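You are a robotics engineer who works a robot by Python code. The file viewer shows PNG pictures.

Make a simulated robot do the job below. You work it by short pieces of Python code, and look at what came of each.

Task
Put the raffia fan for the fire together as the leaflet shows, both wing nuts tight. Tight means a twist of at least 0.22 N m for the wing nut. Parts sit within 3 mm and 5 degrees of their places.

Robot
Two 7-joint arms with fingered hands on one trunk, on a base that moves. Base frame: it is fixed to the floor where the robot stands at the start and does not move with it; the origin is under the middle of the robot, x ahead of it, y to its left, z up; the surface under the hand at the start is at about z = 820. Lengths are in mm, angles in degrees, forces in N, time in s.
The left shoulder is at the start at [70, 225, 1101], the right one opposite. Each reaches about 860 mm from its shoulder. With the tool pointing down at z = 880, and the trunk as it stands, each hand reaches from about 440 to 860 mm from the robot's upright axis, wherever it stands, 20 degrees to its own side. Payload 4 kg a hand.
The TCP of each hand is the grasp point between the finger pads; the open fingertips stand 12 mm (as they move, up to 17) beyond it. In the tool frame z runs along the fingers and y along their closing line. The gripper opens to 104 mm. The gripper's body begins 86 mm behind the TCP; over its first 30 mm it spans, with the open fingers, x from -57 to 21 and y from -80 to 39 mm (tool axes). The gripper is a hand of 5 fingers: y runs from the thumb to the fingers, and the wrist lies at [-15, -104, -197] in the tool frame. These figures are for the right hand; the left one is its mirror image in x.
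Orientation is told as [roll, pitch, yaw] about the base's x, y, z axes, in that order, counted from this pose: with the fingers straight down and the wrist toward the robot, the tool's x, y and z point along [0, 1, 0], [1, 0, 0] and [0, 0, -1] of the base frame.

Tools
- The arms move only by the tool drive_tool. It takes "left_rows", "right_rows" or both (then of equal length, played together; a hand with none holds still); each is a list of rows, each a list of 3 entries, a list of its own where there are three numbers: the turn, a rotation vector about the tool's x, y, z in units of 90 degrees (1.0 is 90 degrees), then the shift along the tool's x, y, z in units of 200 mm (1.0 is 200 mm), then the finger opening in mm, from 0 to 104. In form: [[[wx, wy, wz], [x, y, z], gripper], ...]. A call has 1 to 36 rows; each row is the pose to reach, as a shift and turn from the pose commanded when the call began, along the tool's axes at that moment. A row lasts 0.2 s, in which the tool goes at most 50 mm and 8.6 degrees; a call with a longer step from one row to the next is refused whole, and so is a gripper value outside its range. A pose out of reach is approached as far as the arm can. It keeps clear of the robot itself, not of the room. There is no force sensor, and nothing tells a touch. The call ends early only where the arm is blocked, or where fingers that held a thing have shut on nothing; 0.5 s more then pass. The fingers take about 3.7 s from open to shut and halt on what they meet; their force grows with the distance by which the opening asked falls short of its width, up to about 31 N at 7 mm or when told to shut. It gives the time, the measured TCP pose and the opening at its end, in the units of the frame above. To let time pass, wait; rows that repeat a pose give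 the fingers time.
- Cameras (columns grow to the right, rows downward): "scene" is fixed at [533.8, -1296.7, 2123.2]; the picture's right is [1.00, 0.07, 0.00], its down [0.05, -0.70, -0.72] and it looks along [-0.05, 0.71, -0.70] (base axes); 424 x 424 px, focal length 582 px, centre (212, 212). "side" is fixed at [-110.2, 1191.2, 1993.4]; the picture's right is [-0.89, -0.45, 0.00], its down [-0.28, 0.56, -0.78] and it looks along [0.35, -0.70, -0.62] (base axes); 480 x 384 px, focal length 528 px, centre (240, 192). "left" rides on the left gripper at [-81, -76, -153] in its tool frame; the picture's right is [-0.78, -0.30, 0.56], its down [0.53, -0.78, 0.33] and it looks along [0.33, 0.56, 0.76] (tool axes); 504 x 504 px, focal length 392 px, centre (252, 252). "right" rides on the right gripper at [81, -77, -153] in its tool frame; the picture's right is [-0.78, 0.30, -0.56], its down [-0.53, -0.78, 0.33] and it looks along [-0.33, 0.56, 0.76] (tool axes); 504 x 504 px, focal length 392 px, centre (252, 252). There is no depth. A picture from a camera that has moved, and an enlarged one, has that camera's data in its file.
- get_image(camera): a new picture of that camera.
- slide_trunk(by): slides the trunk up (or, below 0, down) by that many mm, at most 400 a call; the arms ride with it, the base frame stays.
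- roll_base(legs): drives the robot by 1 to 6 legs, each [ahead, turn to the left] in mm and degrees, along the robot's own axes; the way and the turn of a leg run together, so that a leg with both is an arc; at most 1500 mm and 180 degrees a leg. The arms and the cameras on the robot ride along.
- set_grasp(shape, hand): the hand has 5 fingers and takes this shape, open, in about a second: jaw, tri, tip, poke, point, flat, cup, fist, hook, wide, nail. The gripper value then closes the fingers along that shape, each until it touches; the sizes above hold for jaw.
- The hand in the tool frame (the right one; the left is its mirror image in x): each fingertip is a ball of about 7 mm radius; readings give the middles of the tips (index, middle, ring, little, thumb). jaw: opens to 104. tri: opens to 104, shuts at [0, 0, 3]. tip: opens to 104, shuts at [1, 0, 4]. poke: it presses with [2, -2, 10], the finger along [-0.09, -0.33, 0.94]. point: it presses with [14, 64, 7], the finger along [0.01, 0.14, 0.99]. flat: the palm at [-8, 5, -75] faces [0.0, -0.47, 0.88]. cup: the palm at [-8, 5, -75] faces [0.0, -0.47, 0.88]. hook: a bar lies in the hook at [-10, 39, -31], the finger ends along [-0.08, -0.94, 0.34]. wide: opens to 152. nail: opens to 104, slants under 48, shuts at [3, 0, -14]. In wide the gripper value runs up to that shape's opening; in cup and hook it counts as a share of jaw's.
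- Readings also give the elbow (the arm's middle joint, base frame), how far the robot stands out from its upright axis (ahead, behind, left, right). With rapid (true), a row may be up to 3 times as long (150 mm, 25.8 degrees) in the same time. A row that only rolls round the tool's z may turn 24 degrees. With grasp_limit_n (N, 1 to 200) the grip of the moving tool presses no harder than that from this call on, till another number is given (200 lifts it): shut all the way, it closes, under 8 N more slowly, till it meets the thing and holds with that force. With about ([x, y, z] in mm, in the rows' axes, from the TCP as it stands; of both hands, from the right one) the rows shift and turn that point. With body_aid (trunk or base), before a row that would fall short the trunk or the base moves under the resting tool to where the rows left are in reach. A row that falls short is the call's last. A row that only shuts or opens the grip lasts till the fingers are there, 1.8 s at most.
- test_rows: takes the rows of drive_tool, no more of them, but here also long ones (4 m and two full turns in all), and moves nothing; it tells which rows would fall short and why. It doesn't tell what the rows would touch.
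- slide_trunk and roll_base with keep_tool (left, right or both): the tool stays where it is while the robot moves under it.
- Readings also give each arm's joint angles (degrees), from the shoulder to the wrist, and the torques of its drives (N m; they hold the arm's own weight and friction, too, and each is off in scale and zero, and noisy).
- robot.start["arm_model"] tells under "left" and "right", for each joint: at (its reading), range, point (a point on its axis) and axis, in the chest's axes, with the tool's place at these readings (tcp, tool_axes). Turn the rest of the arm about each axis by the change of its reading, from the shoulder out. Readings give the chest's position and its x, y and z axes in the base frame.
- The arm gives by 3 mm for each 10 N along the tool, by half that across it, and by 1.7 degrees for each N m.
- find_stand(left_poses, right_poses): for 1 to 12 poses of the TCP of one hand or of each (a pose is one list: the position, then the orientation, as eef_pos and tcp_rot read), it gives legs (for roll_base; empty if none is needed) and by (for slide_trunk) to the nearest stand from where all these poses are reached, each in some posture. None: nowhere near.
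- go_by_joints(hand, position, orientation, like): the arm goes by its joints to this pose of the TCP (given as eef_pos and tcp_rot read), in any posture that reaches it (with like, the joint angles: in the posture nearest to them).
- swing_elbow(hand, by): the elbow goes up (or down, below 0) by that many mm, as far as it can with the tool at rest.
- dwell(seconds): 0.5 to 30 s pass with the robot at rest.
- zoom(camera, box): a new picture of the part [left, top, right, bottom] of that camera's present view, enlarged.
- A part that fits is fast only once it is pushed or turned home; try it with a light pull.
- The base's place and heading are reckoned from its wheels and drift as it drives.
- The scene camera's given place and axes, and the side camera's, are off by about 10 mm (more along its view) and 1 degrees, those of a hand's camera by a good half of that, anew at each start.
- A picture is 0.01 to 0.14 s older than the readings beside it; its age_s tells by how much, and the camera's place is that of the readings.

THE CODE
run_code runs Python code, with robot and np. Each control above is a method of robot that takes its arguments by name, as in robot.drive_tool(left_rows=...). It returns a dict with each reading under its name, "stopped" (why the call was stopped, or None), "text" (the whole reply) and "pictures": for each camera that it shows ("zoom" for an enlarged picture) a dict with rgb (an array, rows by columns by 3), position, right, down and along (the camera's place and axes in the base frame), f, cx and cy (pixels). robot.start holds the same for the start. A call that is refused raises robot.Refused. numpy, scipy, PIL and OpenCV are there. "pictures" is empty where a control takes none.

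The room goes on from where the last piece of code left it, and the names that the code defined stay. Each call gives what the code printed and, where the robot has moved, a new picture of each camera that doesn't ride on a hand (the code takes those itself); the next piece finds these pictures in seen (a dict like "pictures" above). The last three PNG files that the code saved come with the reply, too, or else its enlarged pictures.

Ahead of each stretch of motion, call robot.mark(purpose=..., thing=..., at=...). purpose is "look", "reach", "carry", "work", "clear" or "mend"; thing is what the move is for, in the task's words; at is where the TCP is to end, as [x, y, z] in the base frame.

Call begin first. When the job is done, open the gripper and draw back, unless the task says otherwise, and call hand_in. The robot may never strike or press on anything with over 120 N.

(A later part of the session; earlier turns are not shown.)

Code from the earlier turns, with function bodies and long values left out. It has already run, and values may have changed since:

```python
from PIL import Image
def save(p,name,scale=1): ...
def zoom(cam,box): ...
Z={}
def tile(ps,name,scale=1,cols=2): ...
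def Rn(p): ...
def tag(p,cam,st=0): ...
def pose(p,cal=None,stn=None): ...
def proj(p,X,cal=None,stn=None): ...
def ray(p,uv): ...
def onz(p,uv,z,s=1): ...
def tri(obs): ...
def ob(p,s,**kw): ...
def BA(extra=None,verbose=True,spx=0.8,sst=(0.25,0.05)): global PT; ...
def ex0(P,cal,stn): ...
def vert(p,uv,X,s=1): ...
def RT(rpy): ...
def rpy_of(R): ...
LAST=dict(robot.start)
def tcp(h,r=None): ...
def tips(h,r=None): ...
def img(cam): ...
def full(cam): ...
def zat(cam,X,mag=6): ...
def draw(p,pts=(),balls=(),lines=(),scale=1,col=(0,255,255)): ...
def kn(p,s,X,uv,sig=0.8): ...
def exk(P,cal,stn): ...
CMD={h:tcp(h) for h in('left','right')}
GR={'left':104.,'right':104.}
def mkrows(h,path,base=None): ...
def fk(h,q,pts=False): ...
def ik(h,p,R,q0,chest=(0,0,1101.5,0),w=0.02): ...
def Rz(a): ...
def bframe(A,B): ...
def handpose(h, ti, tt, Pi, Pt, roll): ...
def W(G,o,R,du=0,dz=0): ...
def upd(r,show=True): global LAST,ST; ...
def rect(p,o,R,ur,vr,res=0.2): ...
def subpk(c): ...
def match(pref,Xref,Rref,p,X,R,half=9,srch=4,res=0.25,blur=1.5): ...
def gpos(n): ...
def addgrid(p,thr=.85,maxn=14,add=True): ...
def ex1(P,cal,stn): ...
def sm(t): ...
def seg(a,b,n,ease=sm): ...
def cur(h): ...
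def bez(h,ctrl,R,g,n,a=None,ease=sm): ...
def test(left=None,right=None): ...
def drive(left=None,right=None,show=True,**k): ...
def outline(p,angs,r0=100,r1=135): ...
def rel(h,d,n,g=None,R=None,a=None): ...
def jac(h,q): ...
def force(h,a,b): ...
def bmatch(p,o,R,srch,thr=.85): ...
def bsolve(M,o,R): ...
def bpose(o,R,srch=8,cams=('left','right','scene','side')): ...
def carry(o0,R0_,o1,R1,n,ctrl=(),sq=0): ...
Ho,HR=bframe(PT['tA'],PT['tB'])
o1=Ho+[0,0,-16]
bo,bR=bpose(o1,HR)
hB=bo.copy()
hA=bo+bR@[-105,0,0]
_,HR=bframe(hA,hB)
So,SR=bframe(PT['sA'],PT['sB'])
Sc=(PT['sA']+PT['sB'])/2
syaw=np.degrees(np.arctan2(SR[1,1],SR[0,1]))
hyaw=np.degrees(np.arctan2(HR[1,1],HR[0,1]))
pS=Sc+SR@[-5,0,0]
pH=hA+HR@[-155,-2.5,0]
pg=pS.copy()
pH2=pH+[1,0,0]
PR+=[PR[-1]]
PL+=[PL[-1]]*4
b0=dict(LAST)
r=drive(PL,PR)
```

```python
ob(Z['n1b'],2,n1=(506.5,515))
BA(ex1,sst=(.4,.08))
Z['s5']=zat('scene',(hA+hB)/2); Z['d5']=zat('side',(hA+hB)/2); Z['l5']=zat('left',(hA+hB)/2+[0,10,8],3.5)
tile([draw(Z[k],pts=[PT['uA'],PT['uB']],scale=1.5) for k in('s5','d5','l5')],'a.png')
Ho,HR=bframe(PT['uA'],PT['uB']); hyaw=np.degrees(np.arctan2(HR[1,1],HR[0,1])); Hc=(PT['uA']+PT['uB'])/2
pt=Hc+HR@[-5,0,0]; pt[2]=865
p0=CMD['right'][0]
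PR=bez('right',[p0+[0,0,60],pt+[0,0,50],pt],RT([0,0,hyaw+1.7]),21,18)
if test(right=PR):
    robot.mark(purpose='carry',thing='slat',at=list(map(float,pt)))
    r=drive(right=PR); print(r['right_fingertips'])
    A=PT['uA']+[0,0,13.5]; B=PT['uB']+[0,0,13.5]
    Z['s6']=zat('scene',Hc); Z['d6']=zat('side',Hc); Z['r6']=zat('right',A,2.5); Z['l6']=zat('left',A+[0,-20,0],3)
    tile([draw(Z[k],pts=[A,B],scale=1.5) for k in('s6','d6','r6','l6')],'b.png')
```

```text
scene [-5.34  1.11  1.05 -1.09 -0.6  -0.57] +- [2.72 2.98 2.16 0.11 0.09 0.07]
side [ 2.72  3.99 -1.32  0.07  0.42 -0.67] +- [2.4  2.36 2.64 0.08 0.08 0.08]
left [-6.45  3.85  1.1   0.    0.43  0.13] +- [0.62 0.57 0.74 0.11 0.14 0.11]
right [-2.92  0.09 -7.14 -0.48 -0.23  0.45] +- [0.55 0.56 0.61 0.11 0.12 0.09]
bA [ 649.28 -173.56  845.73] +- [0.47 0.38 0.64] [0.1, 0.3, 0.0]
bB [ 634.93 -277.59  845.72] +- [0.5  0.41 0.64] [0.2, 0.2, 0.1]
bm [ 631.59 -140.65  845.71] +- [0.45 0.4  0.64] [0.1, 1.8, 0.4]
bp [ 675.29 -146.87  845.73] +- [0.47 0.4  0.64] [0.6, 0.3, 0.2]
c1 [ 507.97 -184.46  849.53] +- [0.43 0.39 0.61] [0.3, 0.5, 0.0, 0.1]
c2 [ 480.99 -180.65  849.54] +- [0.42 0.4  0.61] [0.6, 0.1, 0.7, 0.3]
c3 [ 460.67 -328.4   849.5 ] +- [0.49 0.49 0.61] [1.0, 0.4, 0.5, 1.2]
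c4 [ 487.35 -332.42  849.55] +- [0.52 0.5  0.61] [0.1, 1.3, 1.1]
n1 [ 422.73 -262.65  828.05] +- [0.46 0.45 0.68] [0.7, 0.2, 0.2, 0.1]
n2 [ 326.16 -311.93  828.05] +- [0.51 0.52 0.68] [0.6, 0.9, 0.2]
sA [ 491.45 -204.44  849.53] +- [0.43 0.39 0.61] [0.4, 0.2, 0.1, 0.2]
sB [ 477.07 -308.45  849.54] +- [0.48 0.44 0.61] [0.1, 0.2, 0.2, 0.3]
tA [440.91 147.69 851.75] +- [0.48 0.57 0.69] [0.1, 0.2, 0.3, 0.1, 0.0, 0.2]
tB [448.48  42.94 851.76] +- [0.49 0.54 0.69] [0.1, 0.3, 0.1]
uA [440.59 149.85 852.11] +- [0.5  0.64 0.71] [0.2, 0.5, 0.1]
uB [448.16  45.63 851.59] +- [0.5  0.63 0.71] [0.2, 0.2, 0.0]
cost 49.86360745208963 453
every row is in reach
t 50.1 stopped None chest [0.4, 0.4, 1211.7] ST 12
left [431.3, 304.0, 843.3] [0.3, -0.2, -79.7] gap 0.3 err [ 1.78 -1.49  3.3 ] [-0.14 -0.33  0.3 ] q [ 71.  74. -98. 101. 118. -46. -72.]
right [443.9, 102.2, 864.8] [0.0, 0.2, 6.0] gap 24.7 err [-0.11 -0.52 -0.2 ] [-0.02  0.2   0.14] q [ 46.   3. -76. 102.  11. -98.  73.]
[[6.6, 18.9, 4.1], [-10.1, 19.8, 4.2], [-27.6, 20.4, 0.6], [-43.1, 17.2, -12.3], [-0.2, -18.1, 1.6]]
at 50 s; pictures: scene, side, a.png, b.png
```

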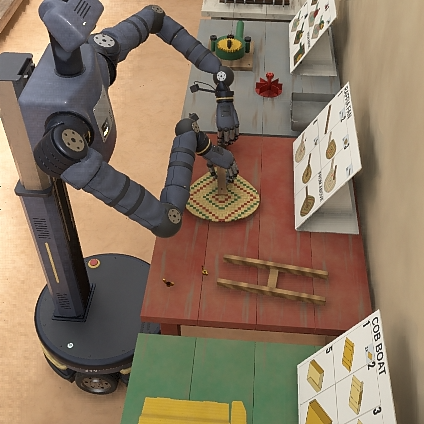

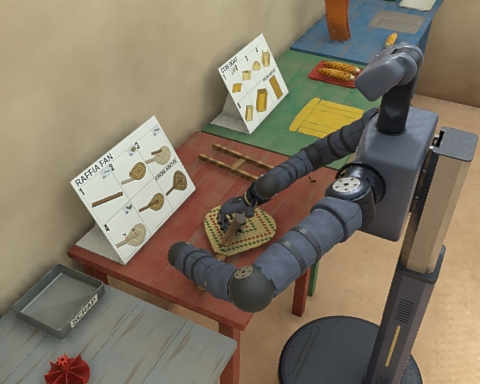

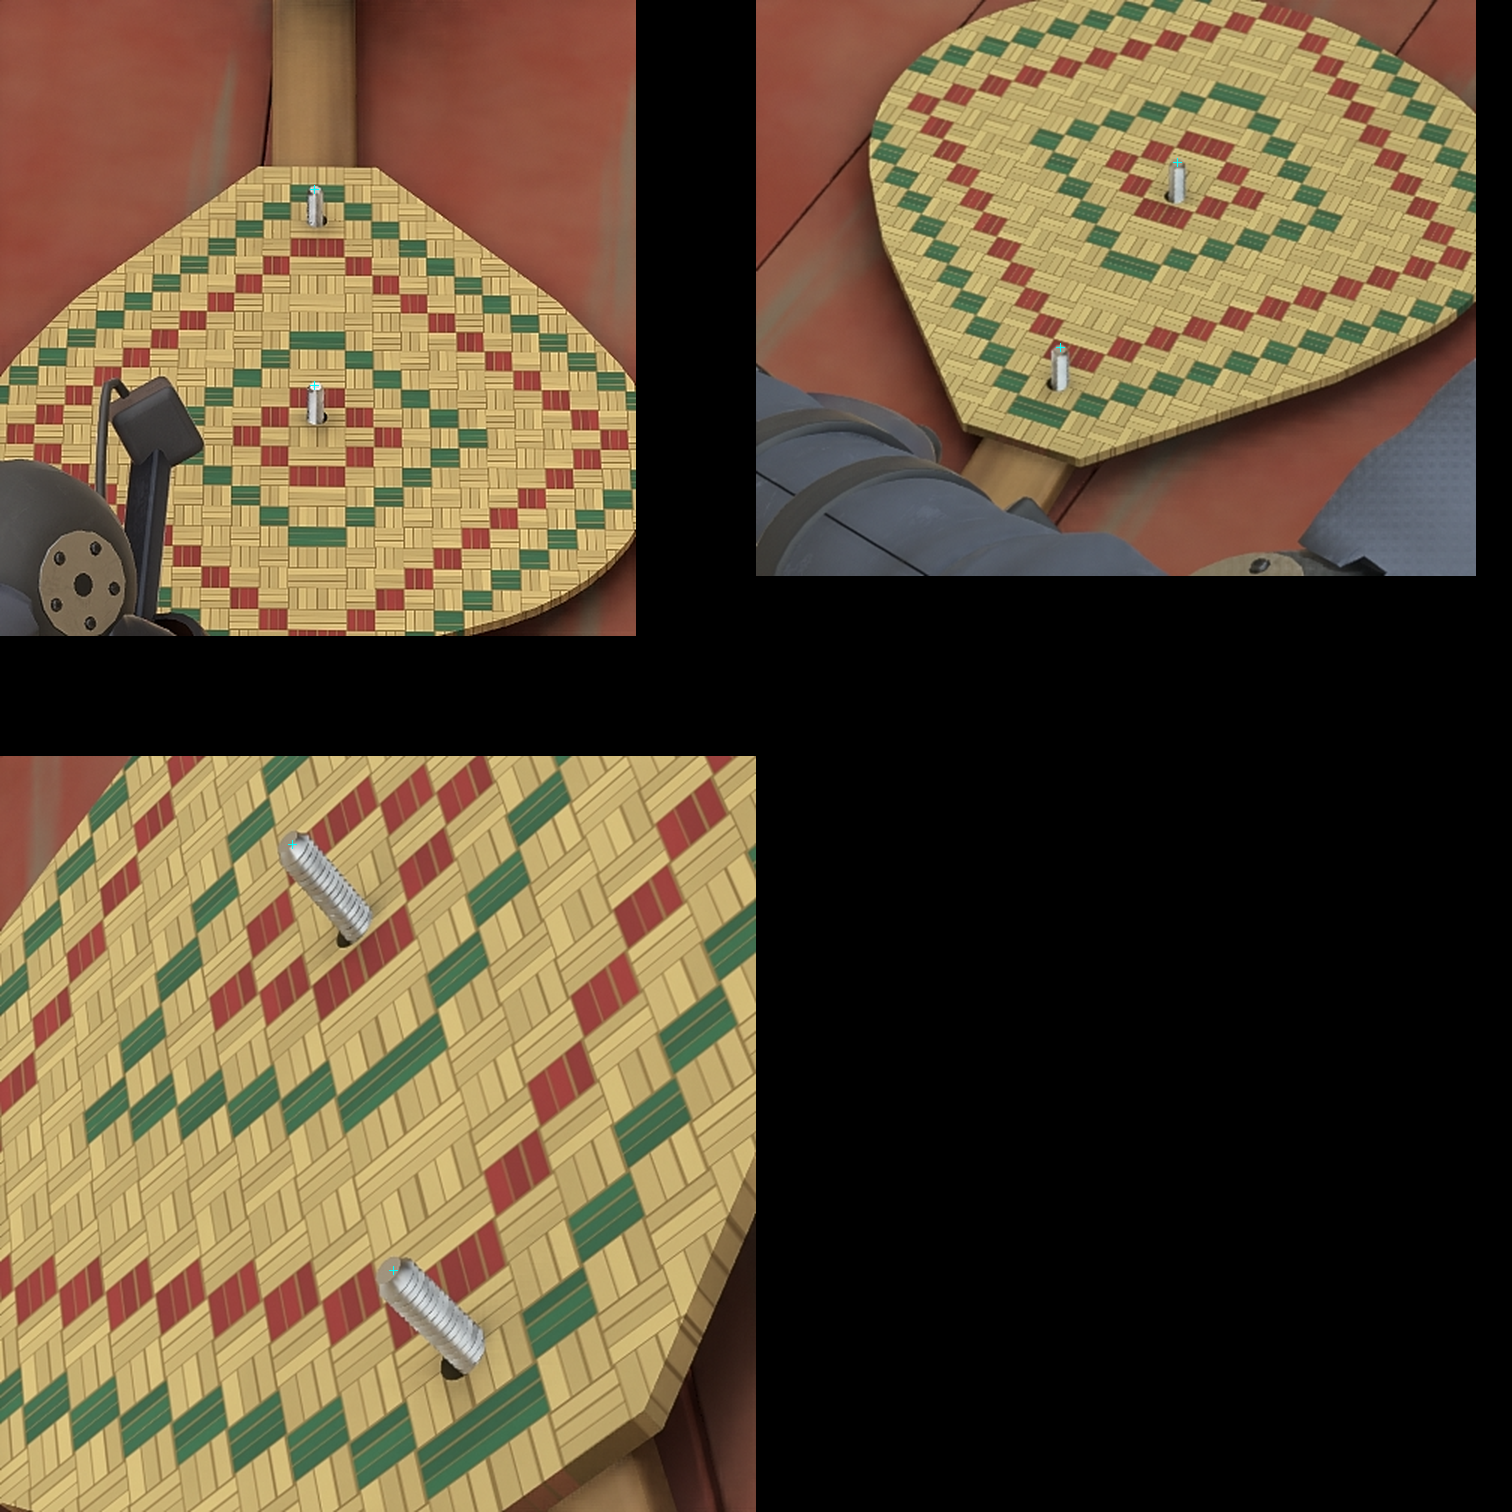

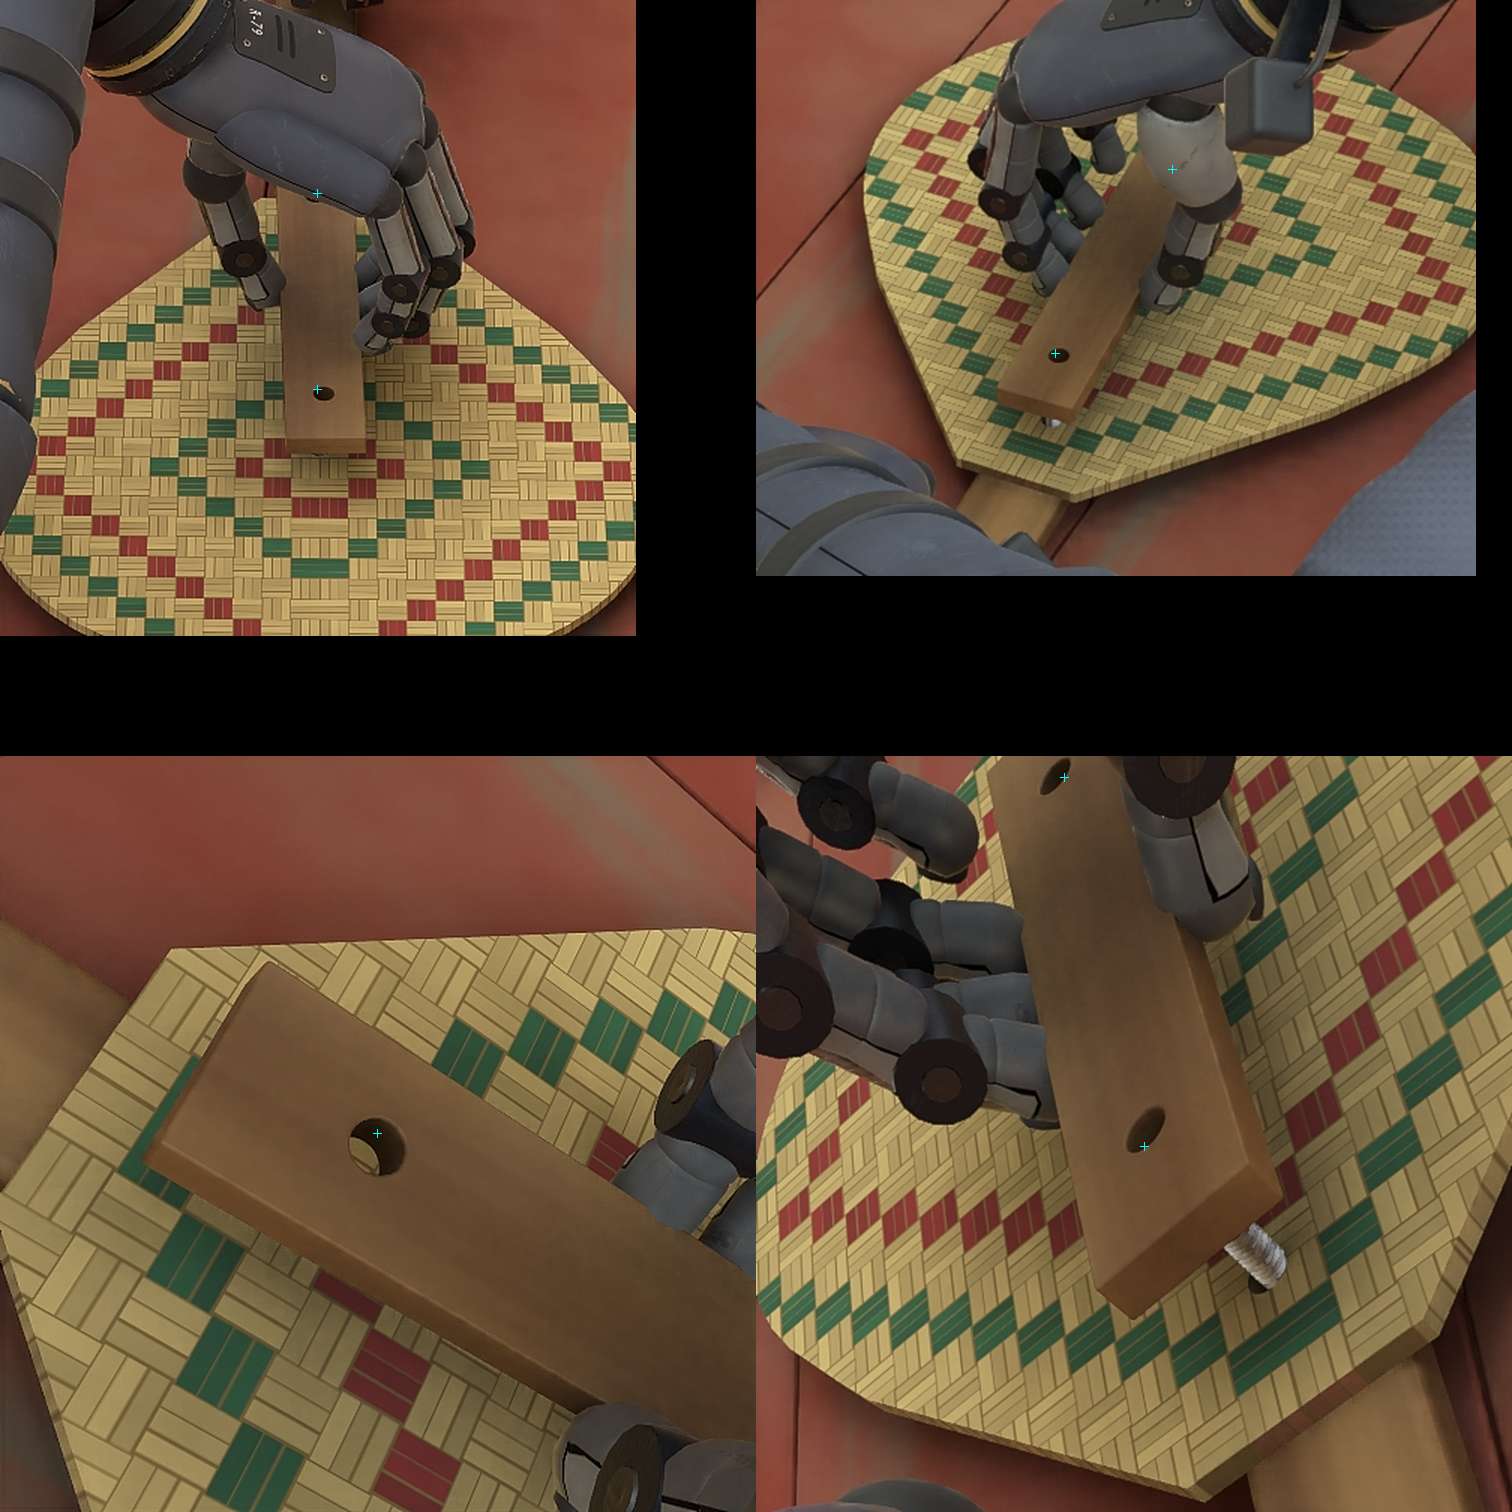

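```python
def T3(s,**kw): return tri([(Z[k],np.array(v)/s) for k,v in kw.items()])
a=T3(1.5,d6=(303,355),r6=(377,391),l6=(390,374)); b=T3(1.5,s6=(323.5,393.5),l6=(299,20))
c1=T3(1.5,r6=(267,205),d6=(243,390),l6=(336,528)); c2=T3(1.5,r6=(158,393),d6=(320,409),l6=(497,399))
print(a,b,c1,c2,np.linalg.norm(a[0]-b[0]),PT['uA'],PT['uB'],sep='\n')
```

```text
(array([438.9 , 149.56, 866.63]), [0.8231671657240637, 0.44642232390439607, 0.6301490732762829])
(array([450.01,  43.55, 865.64]), [0.07318126572287623, 0.0731812657227075])
(array([449.77, 173.15, 866.96]), [0.5816848876398929, 1.691623634948413, 1.4746838295168179])
(array([422.03, 169.89, 866.77]), [0.330908798172001, 1.0672179200144956, 0.8618740825743176])
106.5869450283528
[440.59 149.85 852.11]
[448.16  45.63 851.59]
at 50 s; pictures: none, as the robot has not moved
```

```python
Rn_=Rz(-1.85)@CMD['right'][1]
PR=rel('right',[0.1,.6,-4],4,R=Rn_); PR+=rel('right',[0,0,-13.5],7,a=PR[-1])
robot.mark(purpose='carry',thing='slat',at=list(map(float,PR[-1][0])))
b0=dict(LAST); r=drive(right=PR); print(r['right_fingertips'],force('right',b0,r))
def quad(X,Xh=None,pts=(),mr=2.5,ml=3,name='b.png',s=1.4):
    Xh=X if Xh is None else Xh
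    Z['s']=zat('scene',X); Z['d']=zat('side',X); Z['r']=zat('right',Xh,mr); Z['l']=zat('left',Xh,ml)
    tile([draw(Z[k],pts=pts,scale=s) for k in 'sdrl'],name)
quad(Hc,PT['uA'],ml=2)
```

```text
t 53.3 stopped None chest [0.1, 0.5, 1211.7] ST 13
left [430.8, 304.4, 843.7] [0.2, -0.3, -79.7] gap 0.3 err [ 1.28 -1.09  3.7 ] [-0.26 -0.25  0.3 ] q [ 71.  74. -98. 101. 118. -46. -72.]
right [443.5, 103.2, 847.4] [0.0, -0.1, 4.1] gap 24.2 err [-0.61 -0.12 -0.1 ] [ 0.01 -0.1   0.09] q [ 45.   3. -77. 100.   9. -97.  75.]
[[6.6, 18.9, 4.1], [-10.1, 19.8, 4.2], [-27.8, 20.0, 0.6], [-43.1, 17.2, -12.3], [-0.2, -18.1, 1.6]] [ 0.05 -1.04  0.53]
at 53 s; pictures: scene, side, b.png
```

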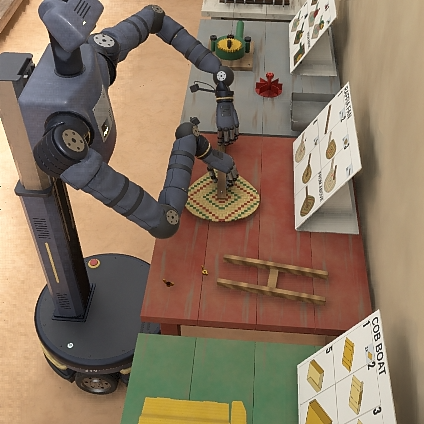

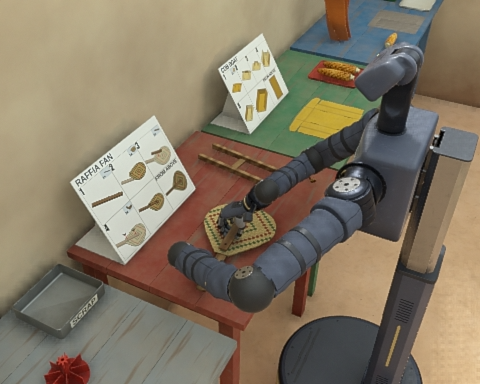

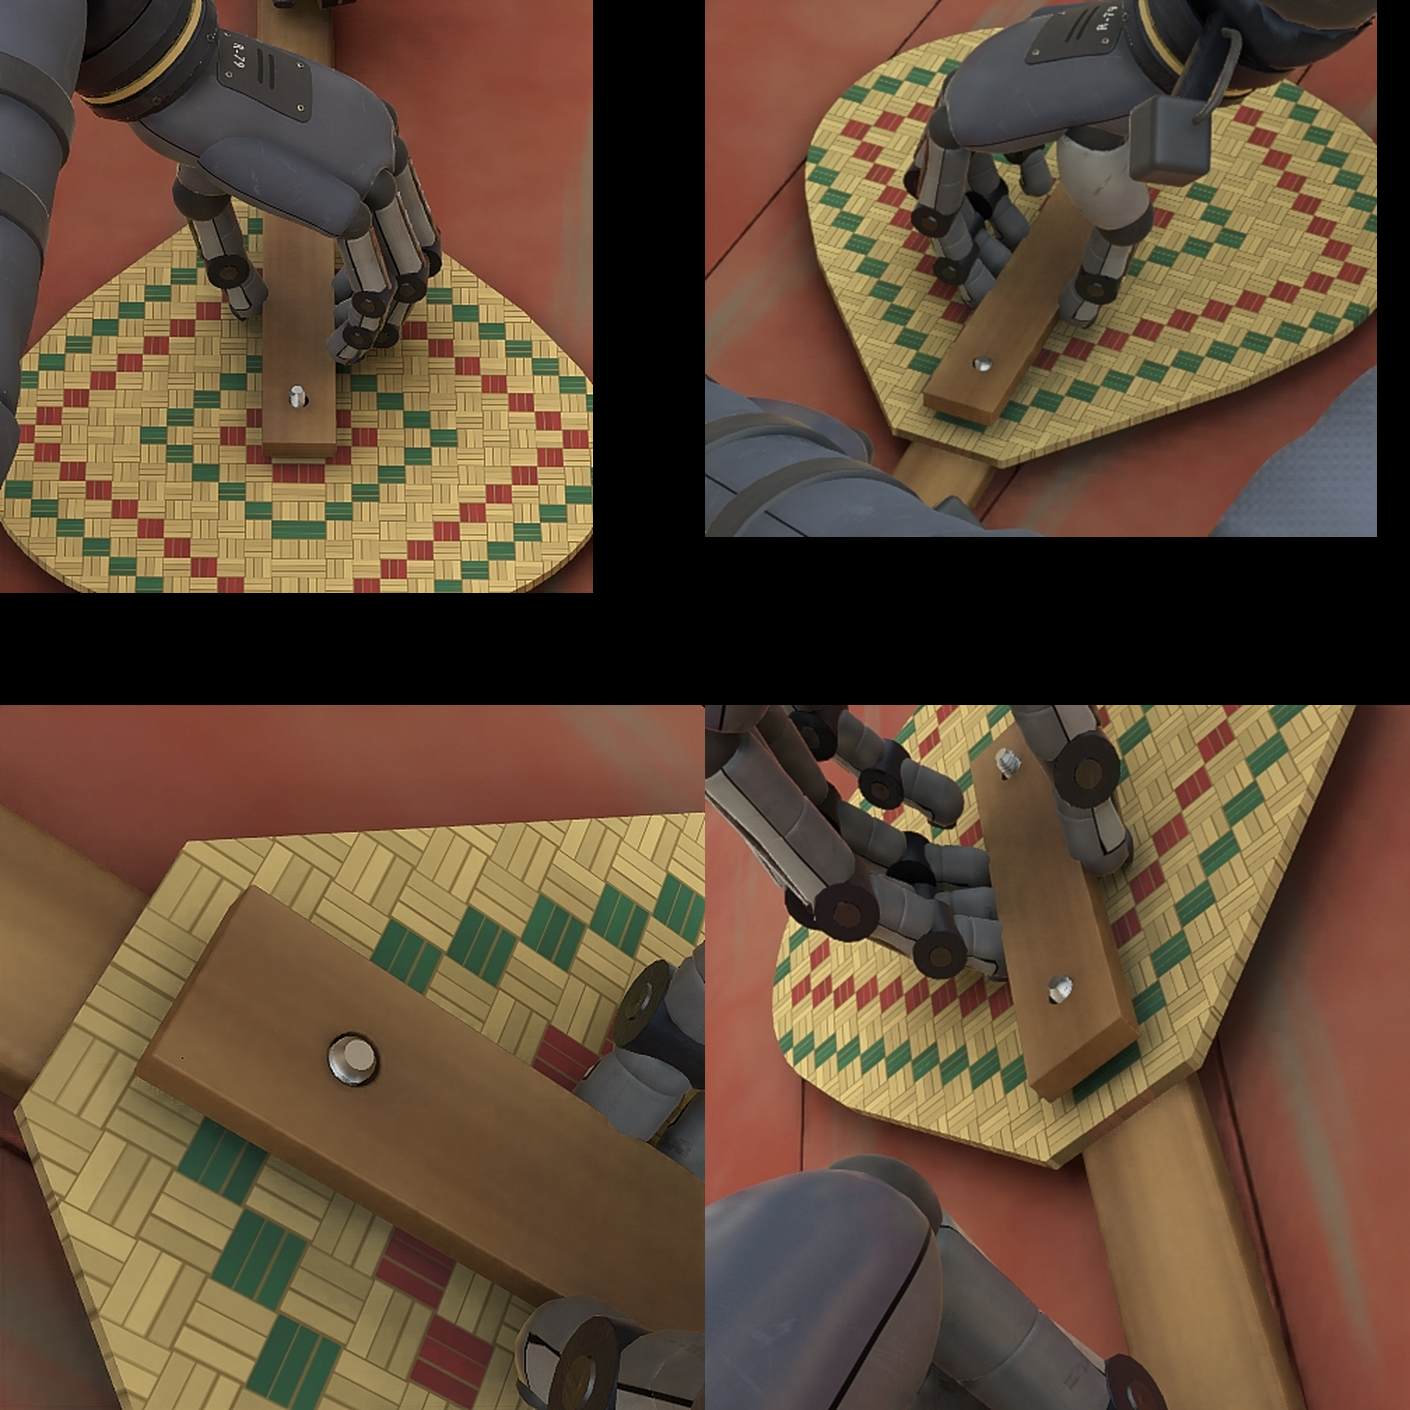

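```python
PR=rel('right',[0,0,0],4,g=40); PR+=bez('right',[PR[-1][0]+[0,0,35],PR[-1][0]+[0,-20,48]],PR[-1][1],55,6,a=PR[-1])
robot.mark(purpose='clear',thing='slat',at=list(map(float,PR[-1][0])))
r=drive(right=PR)
quad(Hc,PT['uA'],pts=[PT['uA'],PT['uB'],PT['uA']-[0,0,8],PT['uB']-[0,0,8]],ml=2)
w1=onz(Z['n1b'],(256,694),837.6,2); w2=onz(Z['n1b'],(927,377),837.6,2); print(w1,w2,(w1+w2)/2,np.linalg.norm(w1-w2))
n1yaw=np.degrees(np.arctan2(*(w2-w1)[1::-1]))+90; print(n1yaw)
print('hub bottom',vert(Z['sn'],(163,487),PT['n2'],2),vert(Z['dn'],(807,381),PT['n2'],2))
R=RT([0,0,n1yaw]); pn=PT['n1']+R@[2,0,0]; pn[2]=862
if test(right=bez('right',[[435,-100,915],pn+[0,0,45],pn],R,34,16)):
    robot.mark(purpose='reach',thing='wing nut',at=[float(pn[0]),float(pn[1]),831.])
    r=upd(robot.set_grasp(shape='tri',hand='right')); GR['right']=104; print(r['right_fingertips'])
    r=drive(right=bez('right',[[435,-100,915],pn+[0,0,45],pn],R,34,16)); print(r['right_fingertips'])
    Z['n1c']=zat('right',PT['n1'],4); Z['l7']=zat('left',Hc+[0,10,0],3); Z['s7']=zat('scene',Hc); Z['d7']=zat('side',Hc)
    tile([draw(full('right'),pts=[PT['n1']],balls=[(t,7) for t in tips('right')],scale=1.6),draw(Z['n1c'],pts=[PT['n1']],scale=1.6)],'a.png')
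    tile([draw(Z[k],pts=[PT['uA'],PT['uB']],scale=1.4) for k in('s7','d7','l7')]+[draw(zat('side',PT['n1']+[0,0,20]),balls=[(t,7) for t in tips('right')],scale=1.4)],'c.png')
```

```text
t 56.4 stopped None chest [-0.5, -1.1, 1212.0] ST 14
left [430.7, 303.8, 842.6] [0.2, -0.2, -79.7] gap 0.3 err [ 1.18 -1.69  2.6 ] [-0.16 -0.23  0.3 ] q [ 71.  74. -98. 101. 118. -46. -72.]
right [443.6, 83.7, 895.4] [0.0, -0.1, 4.1] gap 54.3 err [-0.51  0.38 -0.1 ] [ 0.01 -0.1   0.09] q [  48.    5.  -73.  108.   13. -103.   73.]
[ 414.07 -248.39  837.6 ] [ 431.52 -277.04  837.6 ] [ 422.8  -262.71  837.6 ] 33.552406393462874
31.34510174224264
hub bottom [ 325.24 -312.12  819.7 ] [ 325.67 -312.07  820.44]
every row is in reach
t 57.3 stopped None chest [-0.5, -1.0, 1212.0] ST 15
left [431.0, 303.9, 842.8] [0.2, -0.3, -79.6] gap 0.3 err [ 1.48 -1.59  2.8 ] [-0.26 -0.25  0.4 ] q [ 71.  74. -98. 101. 118. -46. -72.]
right [443.6, 83.4, 895.4] [0.0, -0.1, 4.1] gap 100.7 err [-0.51  0.08 -0.1 ] [ 0.01 -0.1   0.09] q [  48.    5.  -73.  107.   13. -103.   73.]
[[7.4, 57.9, 2.8], [-9.0, 58.8, 4.5], [-24.7, -7.6, -51.9], [-35.6, -9.2, -57.7], [0.2, -58.9, 1.9]]
t 61.0 stopped None chest [-0.7, 0.4, 1211.9] ST 16
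left [431.0, 303.9, 842.7] [0.2, -0.2, -79.6] gap 0.3 err [ 1.48 -1.59  2.7 ] [-0.16 -0.23  0.4 ] q [ 71.  74. -98. 101. 118. -46. -73.]
right [421.5, -261.6, 862.2] [-0.1, -0.1, 31.3] gap 32.7 err [-0.19 -0.66  0.2 ] [-0.03 -0.14 -0.05] q [ 33.  76. -60. 126.  49. -42.  26.]
[[9.3, 23.2, 3.4], [-9.6, 23.3, 3.2], [-24.7, -7.1, -56.6], [-37.3, -7.7, -62.1], [-0.5, -21.3, 1.7]]
at 61 s; pictures: scene, side, b.png, a.png, c.png
```

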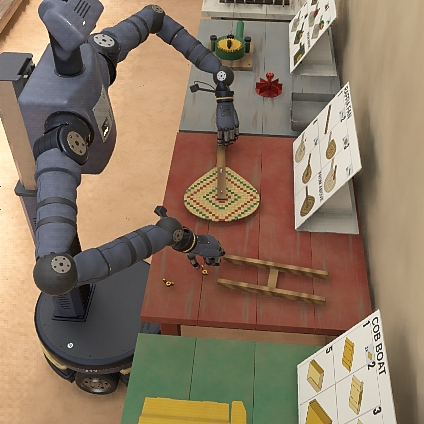

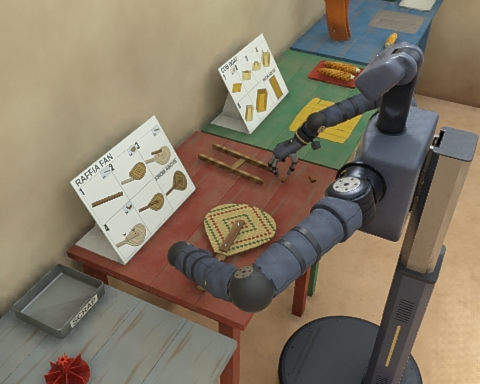

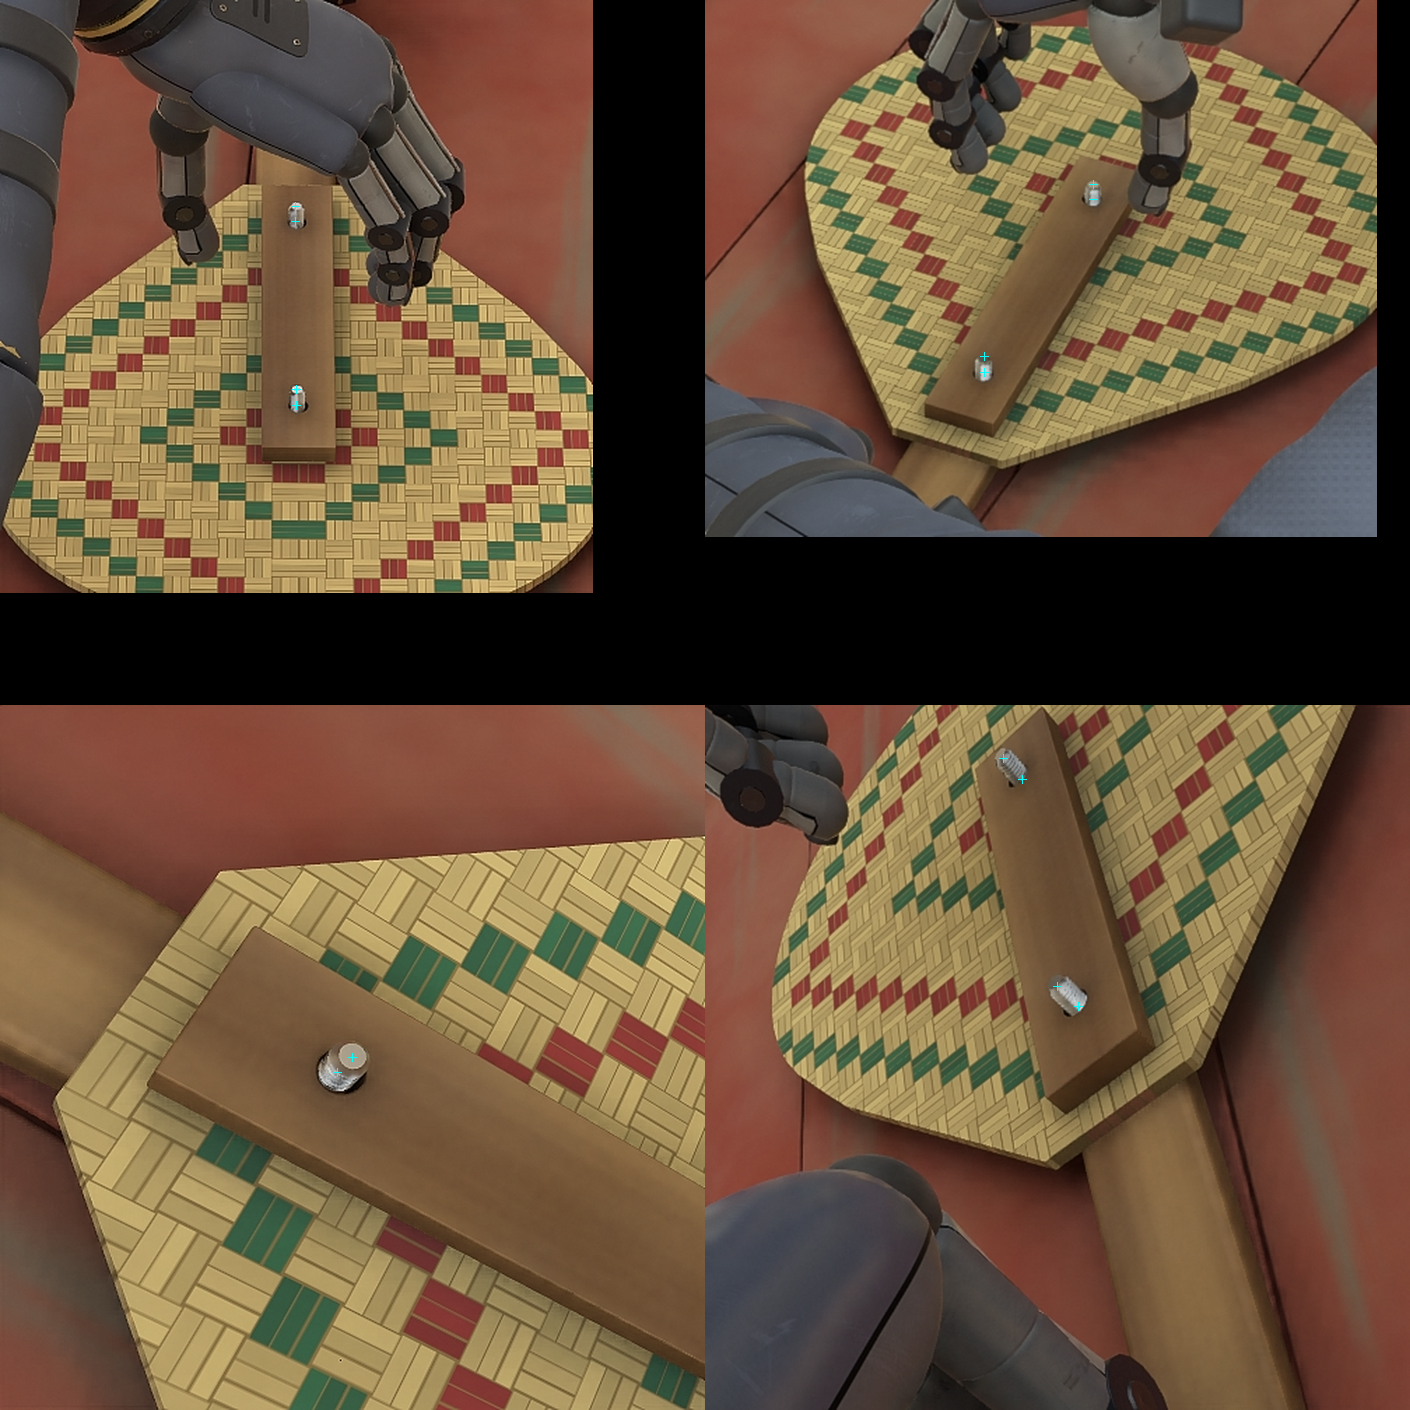

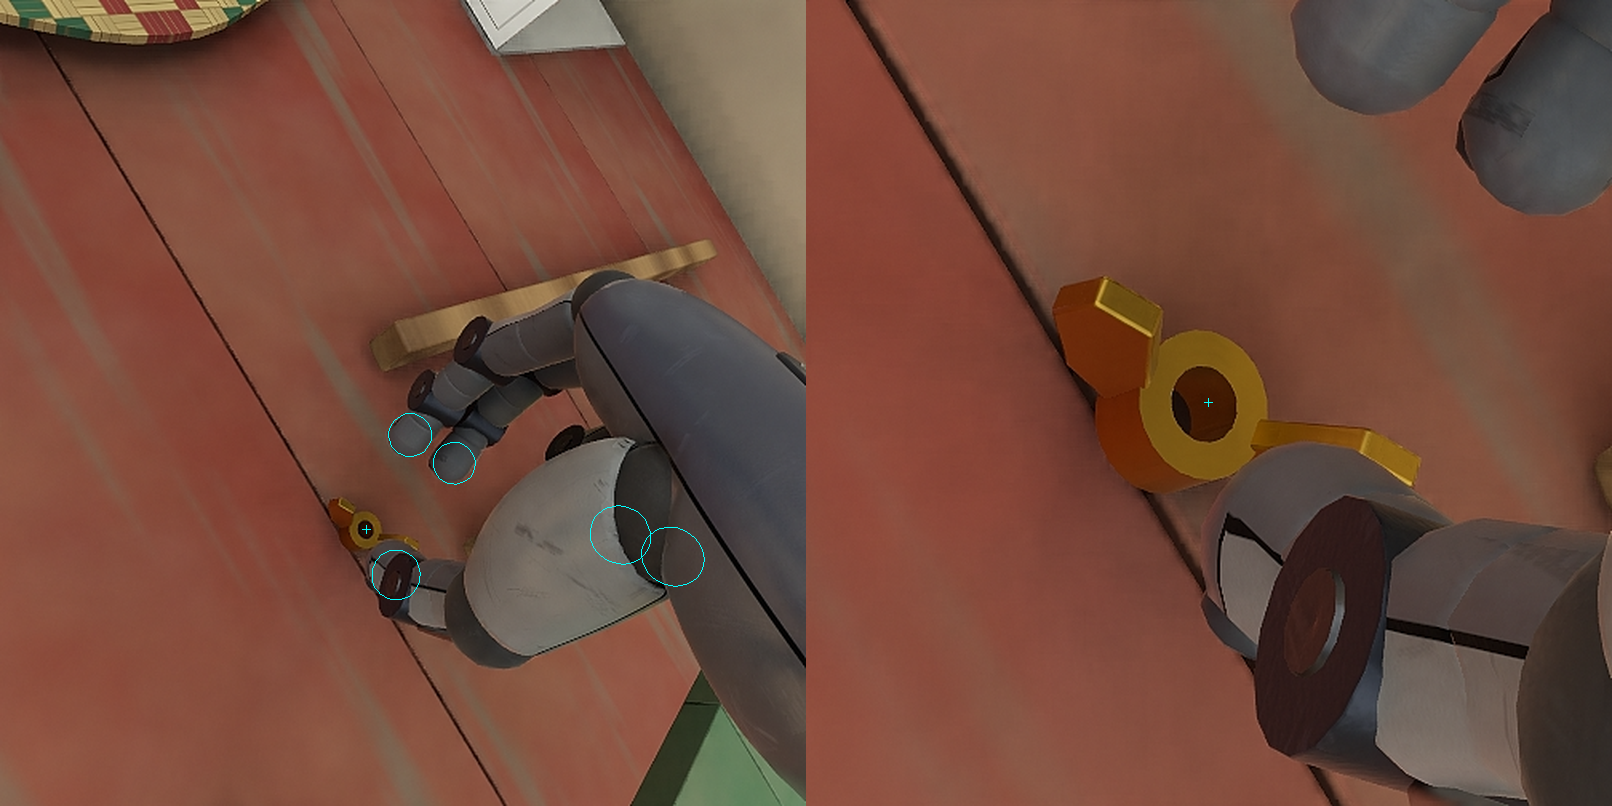

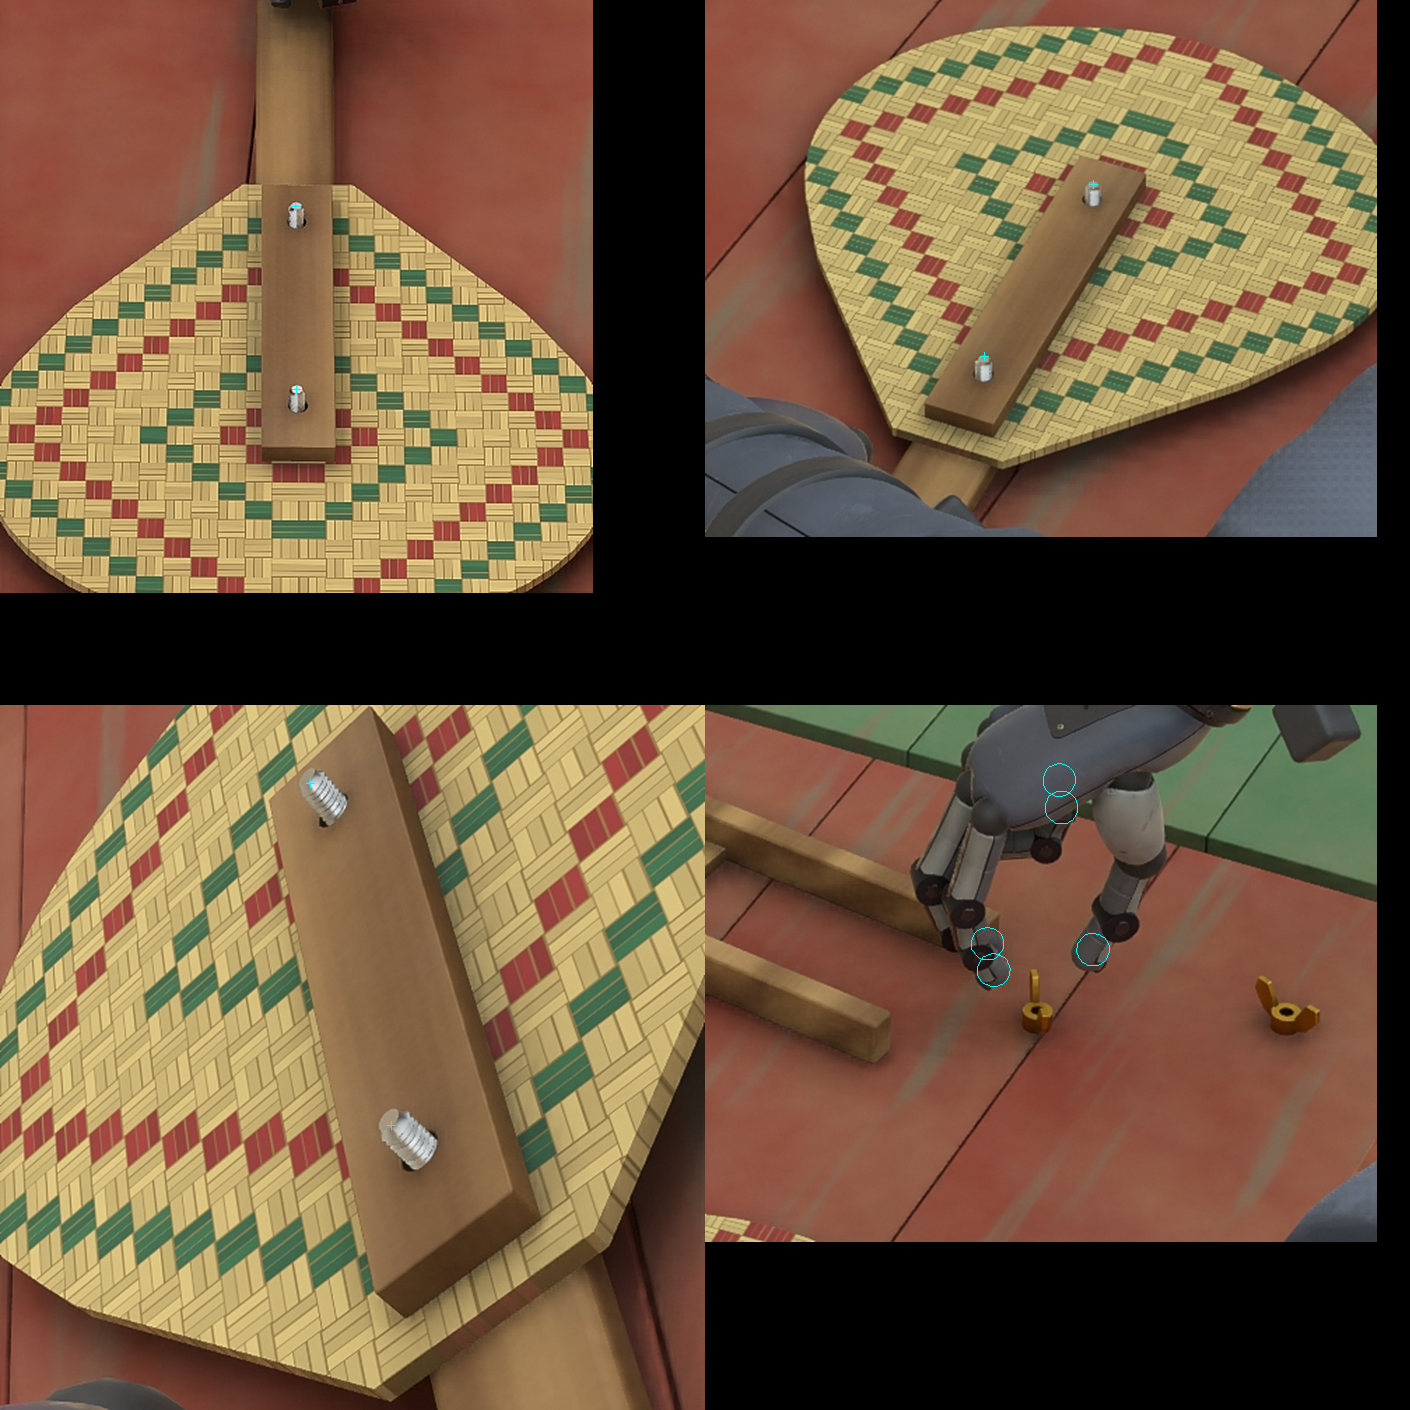

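```python
ob(Z['n1c'],1.6,n1=(398,403.5)); ob(Z['r'],1.4,uA=(350,350))
R=CMD['right'][1]; pn=PT['n1']-R@[-.3,2.8,0]; pn[2]=830.7
PR=seg(cur('right'),(pn,R,24),6); PR+=seg(PR[-1],(pn,R,12),3); PR+=[(pn,R,0)]*2
robot.mark(purpose='reach',thing='wing nut',at=list(map(float,pn)))
b0=dict(LAST); r=drive(right=PR,grasp_limit_n=8); print(r['right_fingertips'],force('right',b0,r))
def trio(X,pts=(),name='a.png'):
    Z['s']=zat('scene',X); Z['d']=zat('side',X); Z['r']=zat('right',X,4)
    def crop(p,s=4,w=400):
        im=draw(p,pts=pts,scale=s); u,v=proj(p,X)*s; l=int(max(0,u-w/2)); t=int(max(0,v-w/2)); p['crop']=(l,t,s); return im[t:t+w,l:l+w]
    T=np.zeros((806,806+400,3),np.uint8); T[:,:806]=draw(Z['r'],pts=pts,scale=1.6); a=crop(Z['s']); T[:a.shape[0],806:806+a.shape[1]]=a; a=crop(Z['d']); T[400:400+a.shape[0],806:806+a.shape[1]]=a
    Image.fromarray(T).save(name)
trio(PT['n1'],[PT['n1']])
```

```text
t 64.3 stopped None chest [-1.0, 0.7, 1211.9] ST 17
left [430.4, 304.0, 842.7] [0.2, -0.2, -79.7] gap 0.3 err [ 0.88 -1.49  2.7 ] [-0.16 -0.23  0.3 ] q [ 71.  74. -98. 101. 118. -46. -73.]
right [420.9, -263.9, 831.5] [0.0, -0.3, 31.3] gap 13.8 err [ 0.72 -0.05  0.8 ] [ 0.16 -0.26 -0.05] q [ 30.  74. -61. 122.  45. -38.  27.]
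[[8.4, 11.8, 2.9], [-9.0, 12.7, 2.9], [-25.1, -4.3, -66.4], [-36.9, -5.2, -69.7], [1.2, -7.5, 1.5]] [-1.31 -1.63 -2.45]
at 64 s; pictures: scene, side, a.png
```

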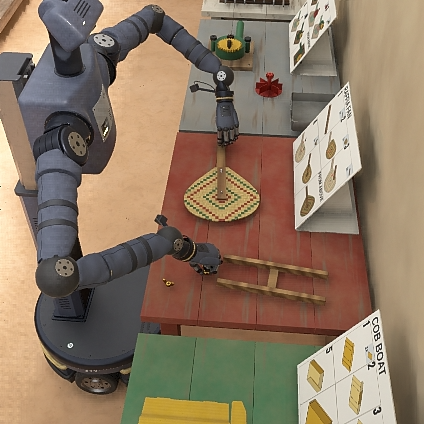

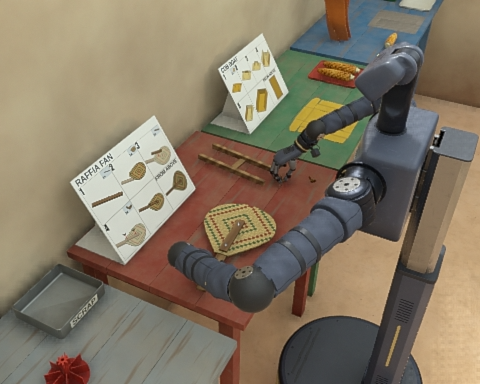

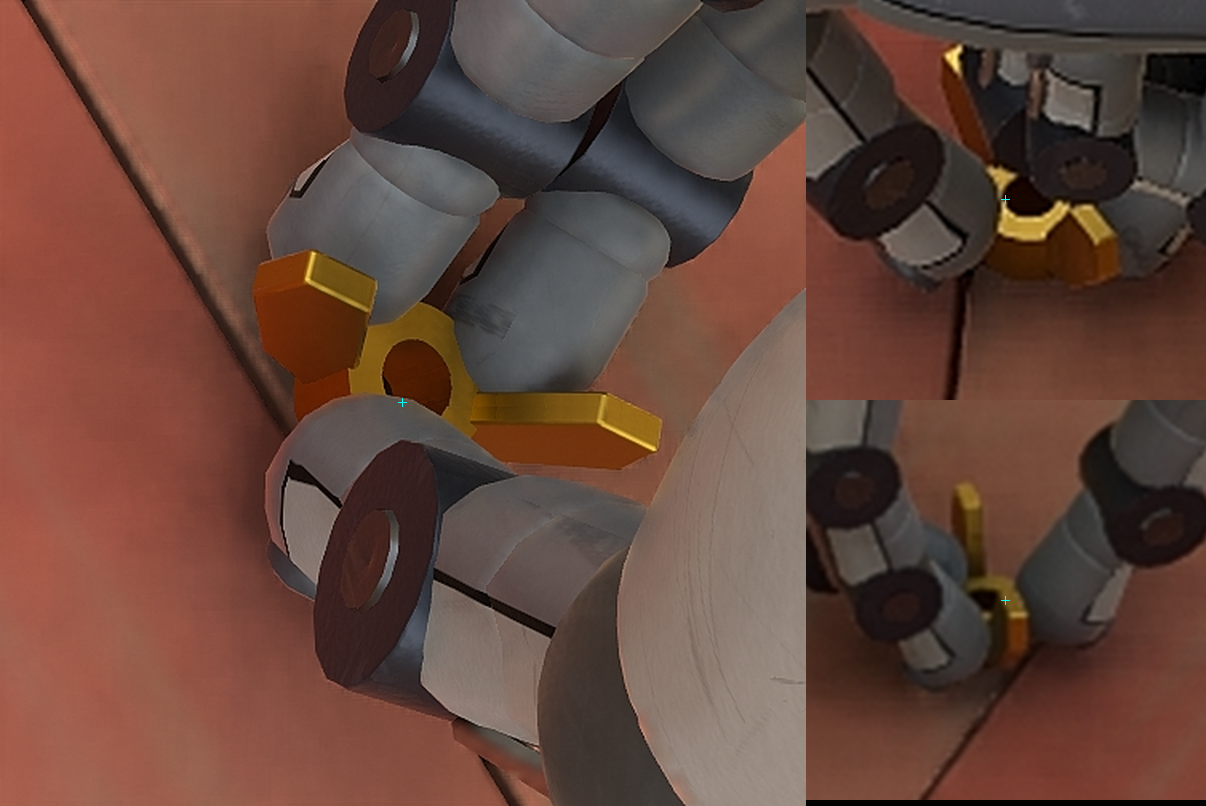

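```python
robot.mark(purpose='carry',thing='wing nut',at=[448.,45.,864.])
r=drive(right=rel('right',[0,0,32],6)); print(r['right_fingertips'])
NT=np.array([0,5.,3.2])
trio(CMD['right'][0]+R@NT,[CMD['right'][0]+R@NT])
def atnut(X,yaw,nt=None,g=0):
    R=RT([0,0,yaw]); return (np.array(X,float)-R@(NT if nt is None else nt),R,g)
for y0 in(135,150,165):
    X=PT['uB']+[0,0,10]
    P=seg(cur('right'),atnut(X,y0),4,ease=lambda t:t)+[atnut(X,y) for y in range(y0-15,-46,-15)]
    print(y0,len(P)); test(right=P)
```

```text
t 66.2 stopped stopped in row 6 (right hand): the held thing left the tool; the commanded pose is now the measured one chest [-0.1, -0.4, 1211.2] ST 18
left [430.7, 303.7, 842.9] [0.3, -0.2, -79.7] gap 0.3 err [ 1.18 -1.79  2.9 ] [-0.14 -0.33  0.3 ] q [ 71.  74. -98. 101. 118. -46. -72.]
right [423.1, -265.4, 860.8] [0.0, 0.1, 31.2] gap 0.0 err [ 2.92 -1.55 -1.9 ] [-0.05  0.09 -0.15] q [ 32.  77. -59. 126.  50. -41.  26.]
t: 66.2
left_eef_pos: [430.7, 303.7, 842.9]
left_tcp_rot: [0.3, -0.2, -79.7]
left_finger_gap: 0.3
left_shape: jaw
left_fingertips: [[-6.8, 1.5, 4.1], [12.2, 3.2, 3.8], [27.8, 4.6, -0.1], [42.7, 6.0, -12.0], [2.7, -4.7, 0.7]]
left_joint angles: [71.2, 73.6, -98.2, 101.3, 118.1, -46.2, -72.3]
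left_joint torques: [9.96, 2.88, 5.7, 0.76, 0.43, 0.32, 0.07]
left_elbow: [176.2, 535.5, 1171.6]
right_eef_pos: [423.1, -265.4, 860.8]
right_tcp_rot: [0.0, 0.1, 31.2]
right_finger_gap: 0.0
right_shape: tri
right_fingertips: [[9.2, 3.2, 4.3], [-9.1, 3.6, 3.2], [-25.4, -7.4, -57.9], [-35.8, -7.3, -63.2], [-0.5, -3.6, 1.8]]
right_joint angles: [32.5, 77.0, -59.3, 125.7, 49.7, -41.3, 25.6]
right_joint torques: [7.15, 7.3, 5.71, 2.81, -0.24, 0.73, 0.0]
right_elbow: [125.8, -542.0, 1142.0]
right joints allow a turn about the tool's z of: [130.0, -200.0]
trunk travel left (down, up): [-707.0, 233.0]
robot x, y, heading: [0.6, -3.5, 0.1]
stands out: [496.0, 270.0, 603.0, 615.0]
chest position: [-0.1, -0.4, 1211.2]
chest axes: [[1.0, 0.0001, 0.0001], [-0.0001, 1.0, 0.0], [-0.0001, 0.0, 1.0]]
stopped in row 6 (right hand): the held thing left the tool; the commanded pose is now the measured one
[[9.2, 3.2, 4.3], [-9.1, 3.6, 3.2], [-25.4, -7.4, -57.9], [-35.8, -7.3, -63.2], [-0.5, -3.6, 1.8]]
135 16
every row is in reach
150 17
every row is in reach
165 18
every row is in reach
at 66 s; pictures: scene, side, a.png
```

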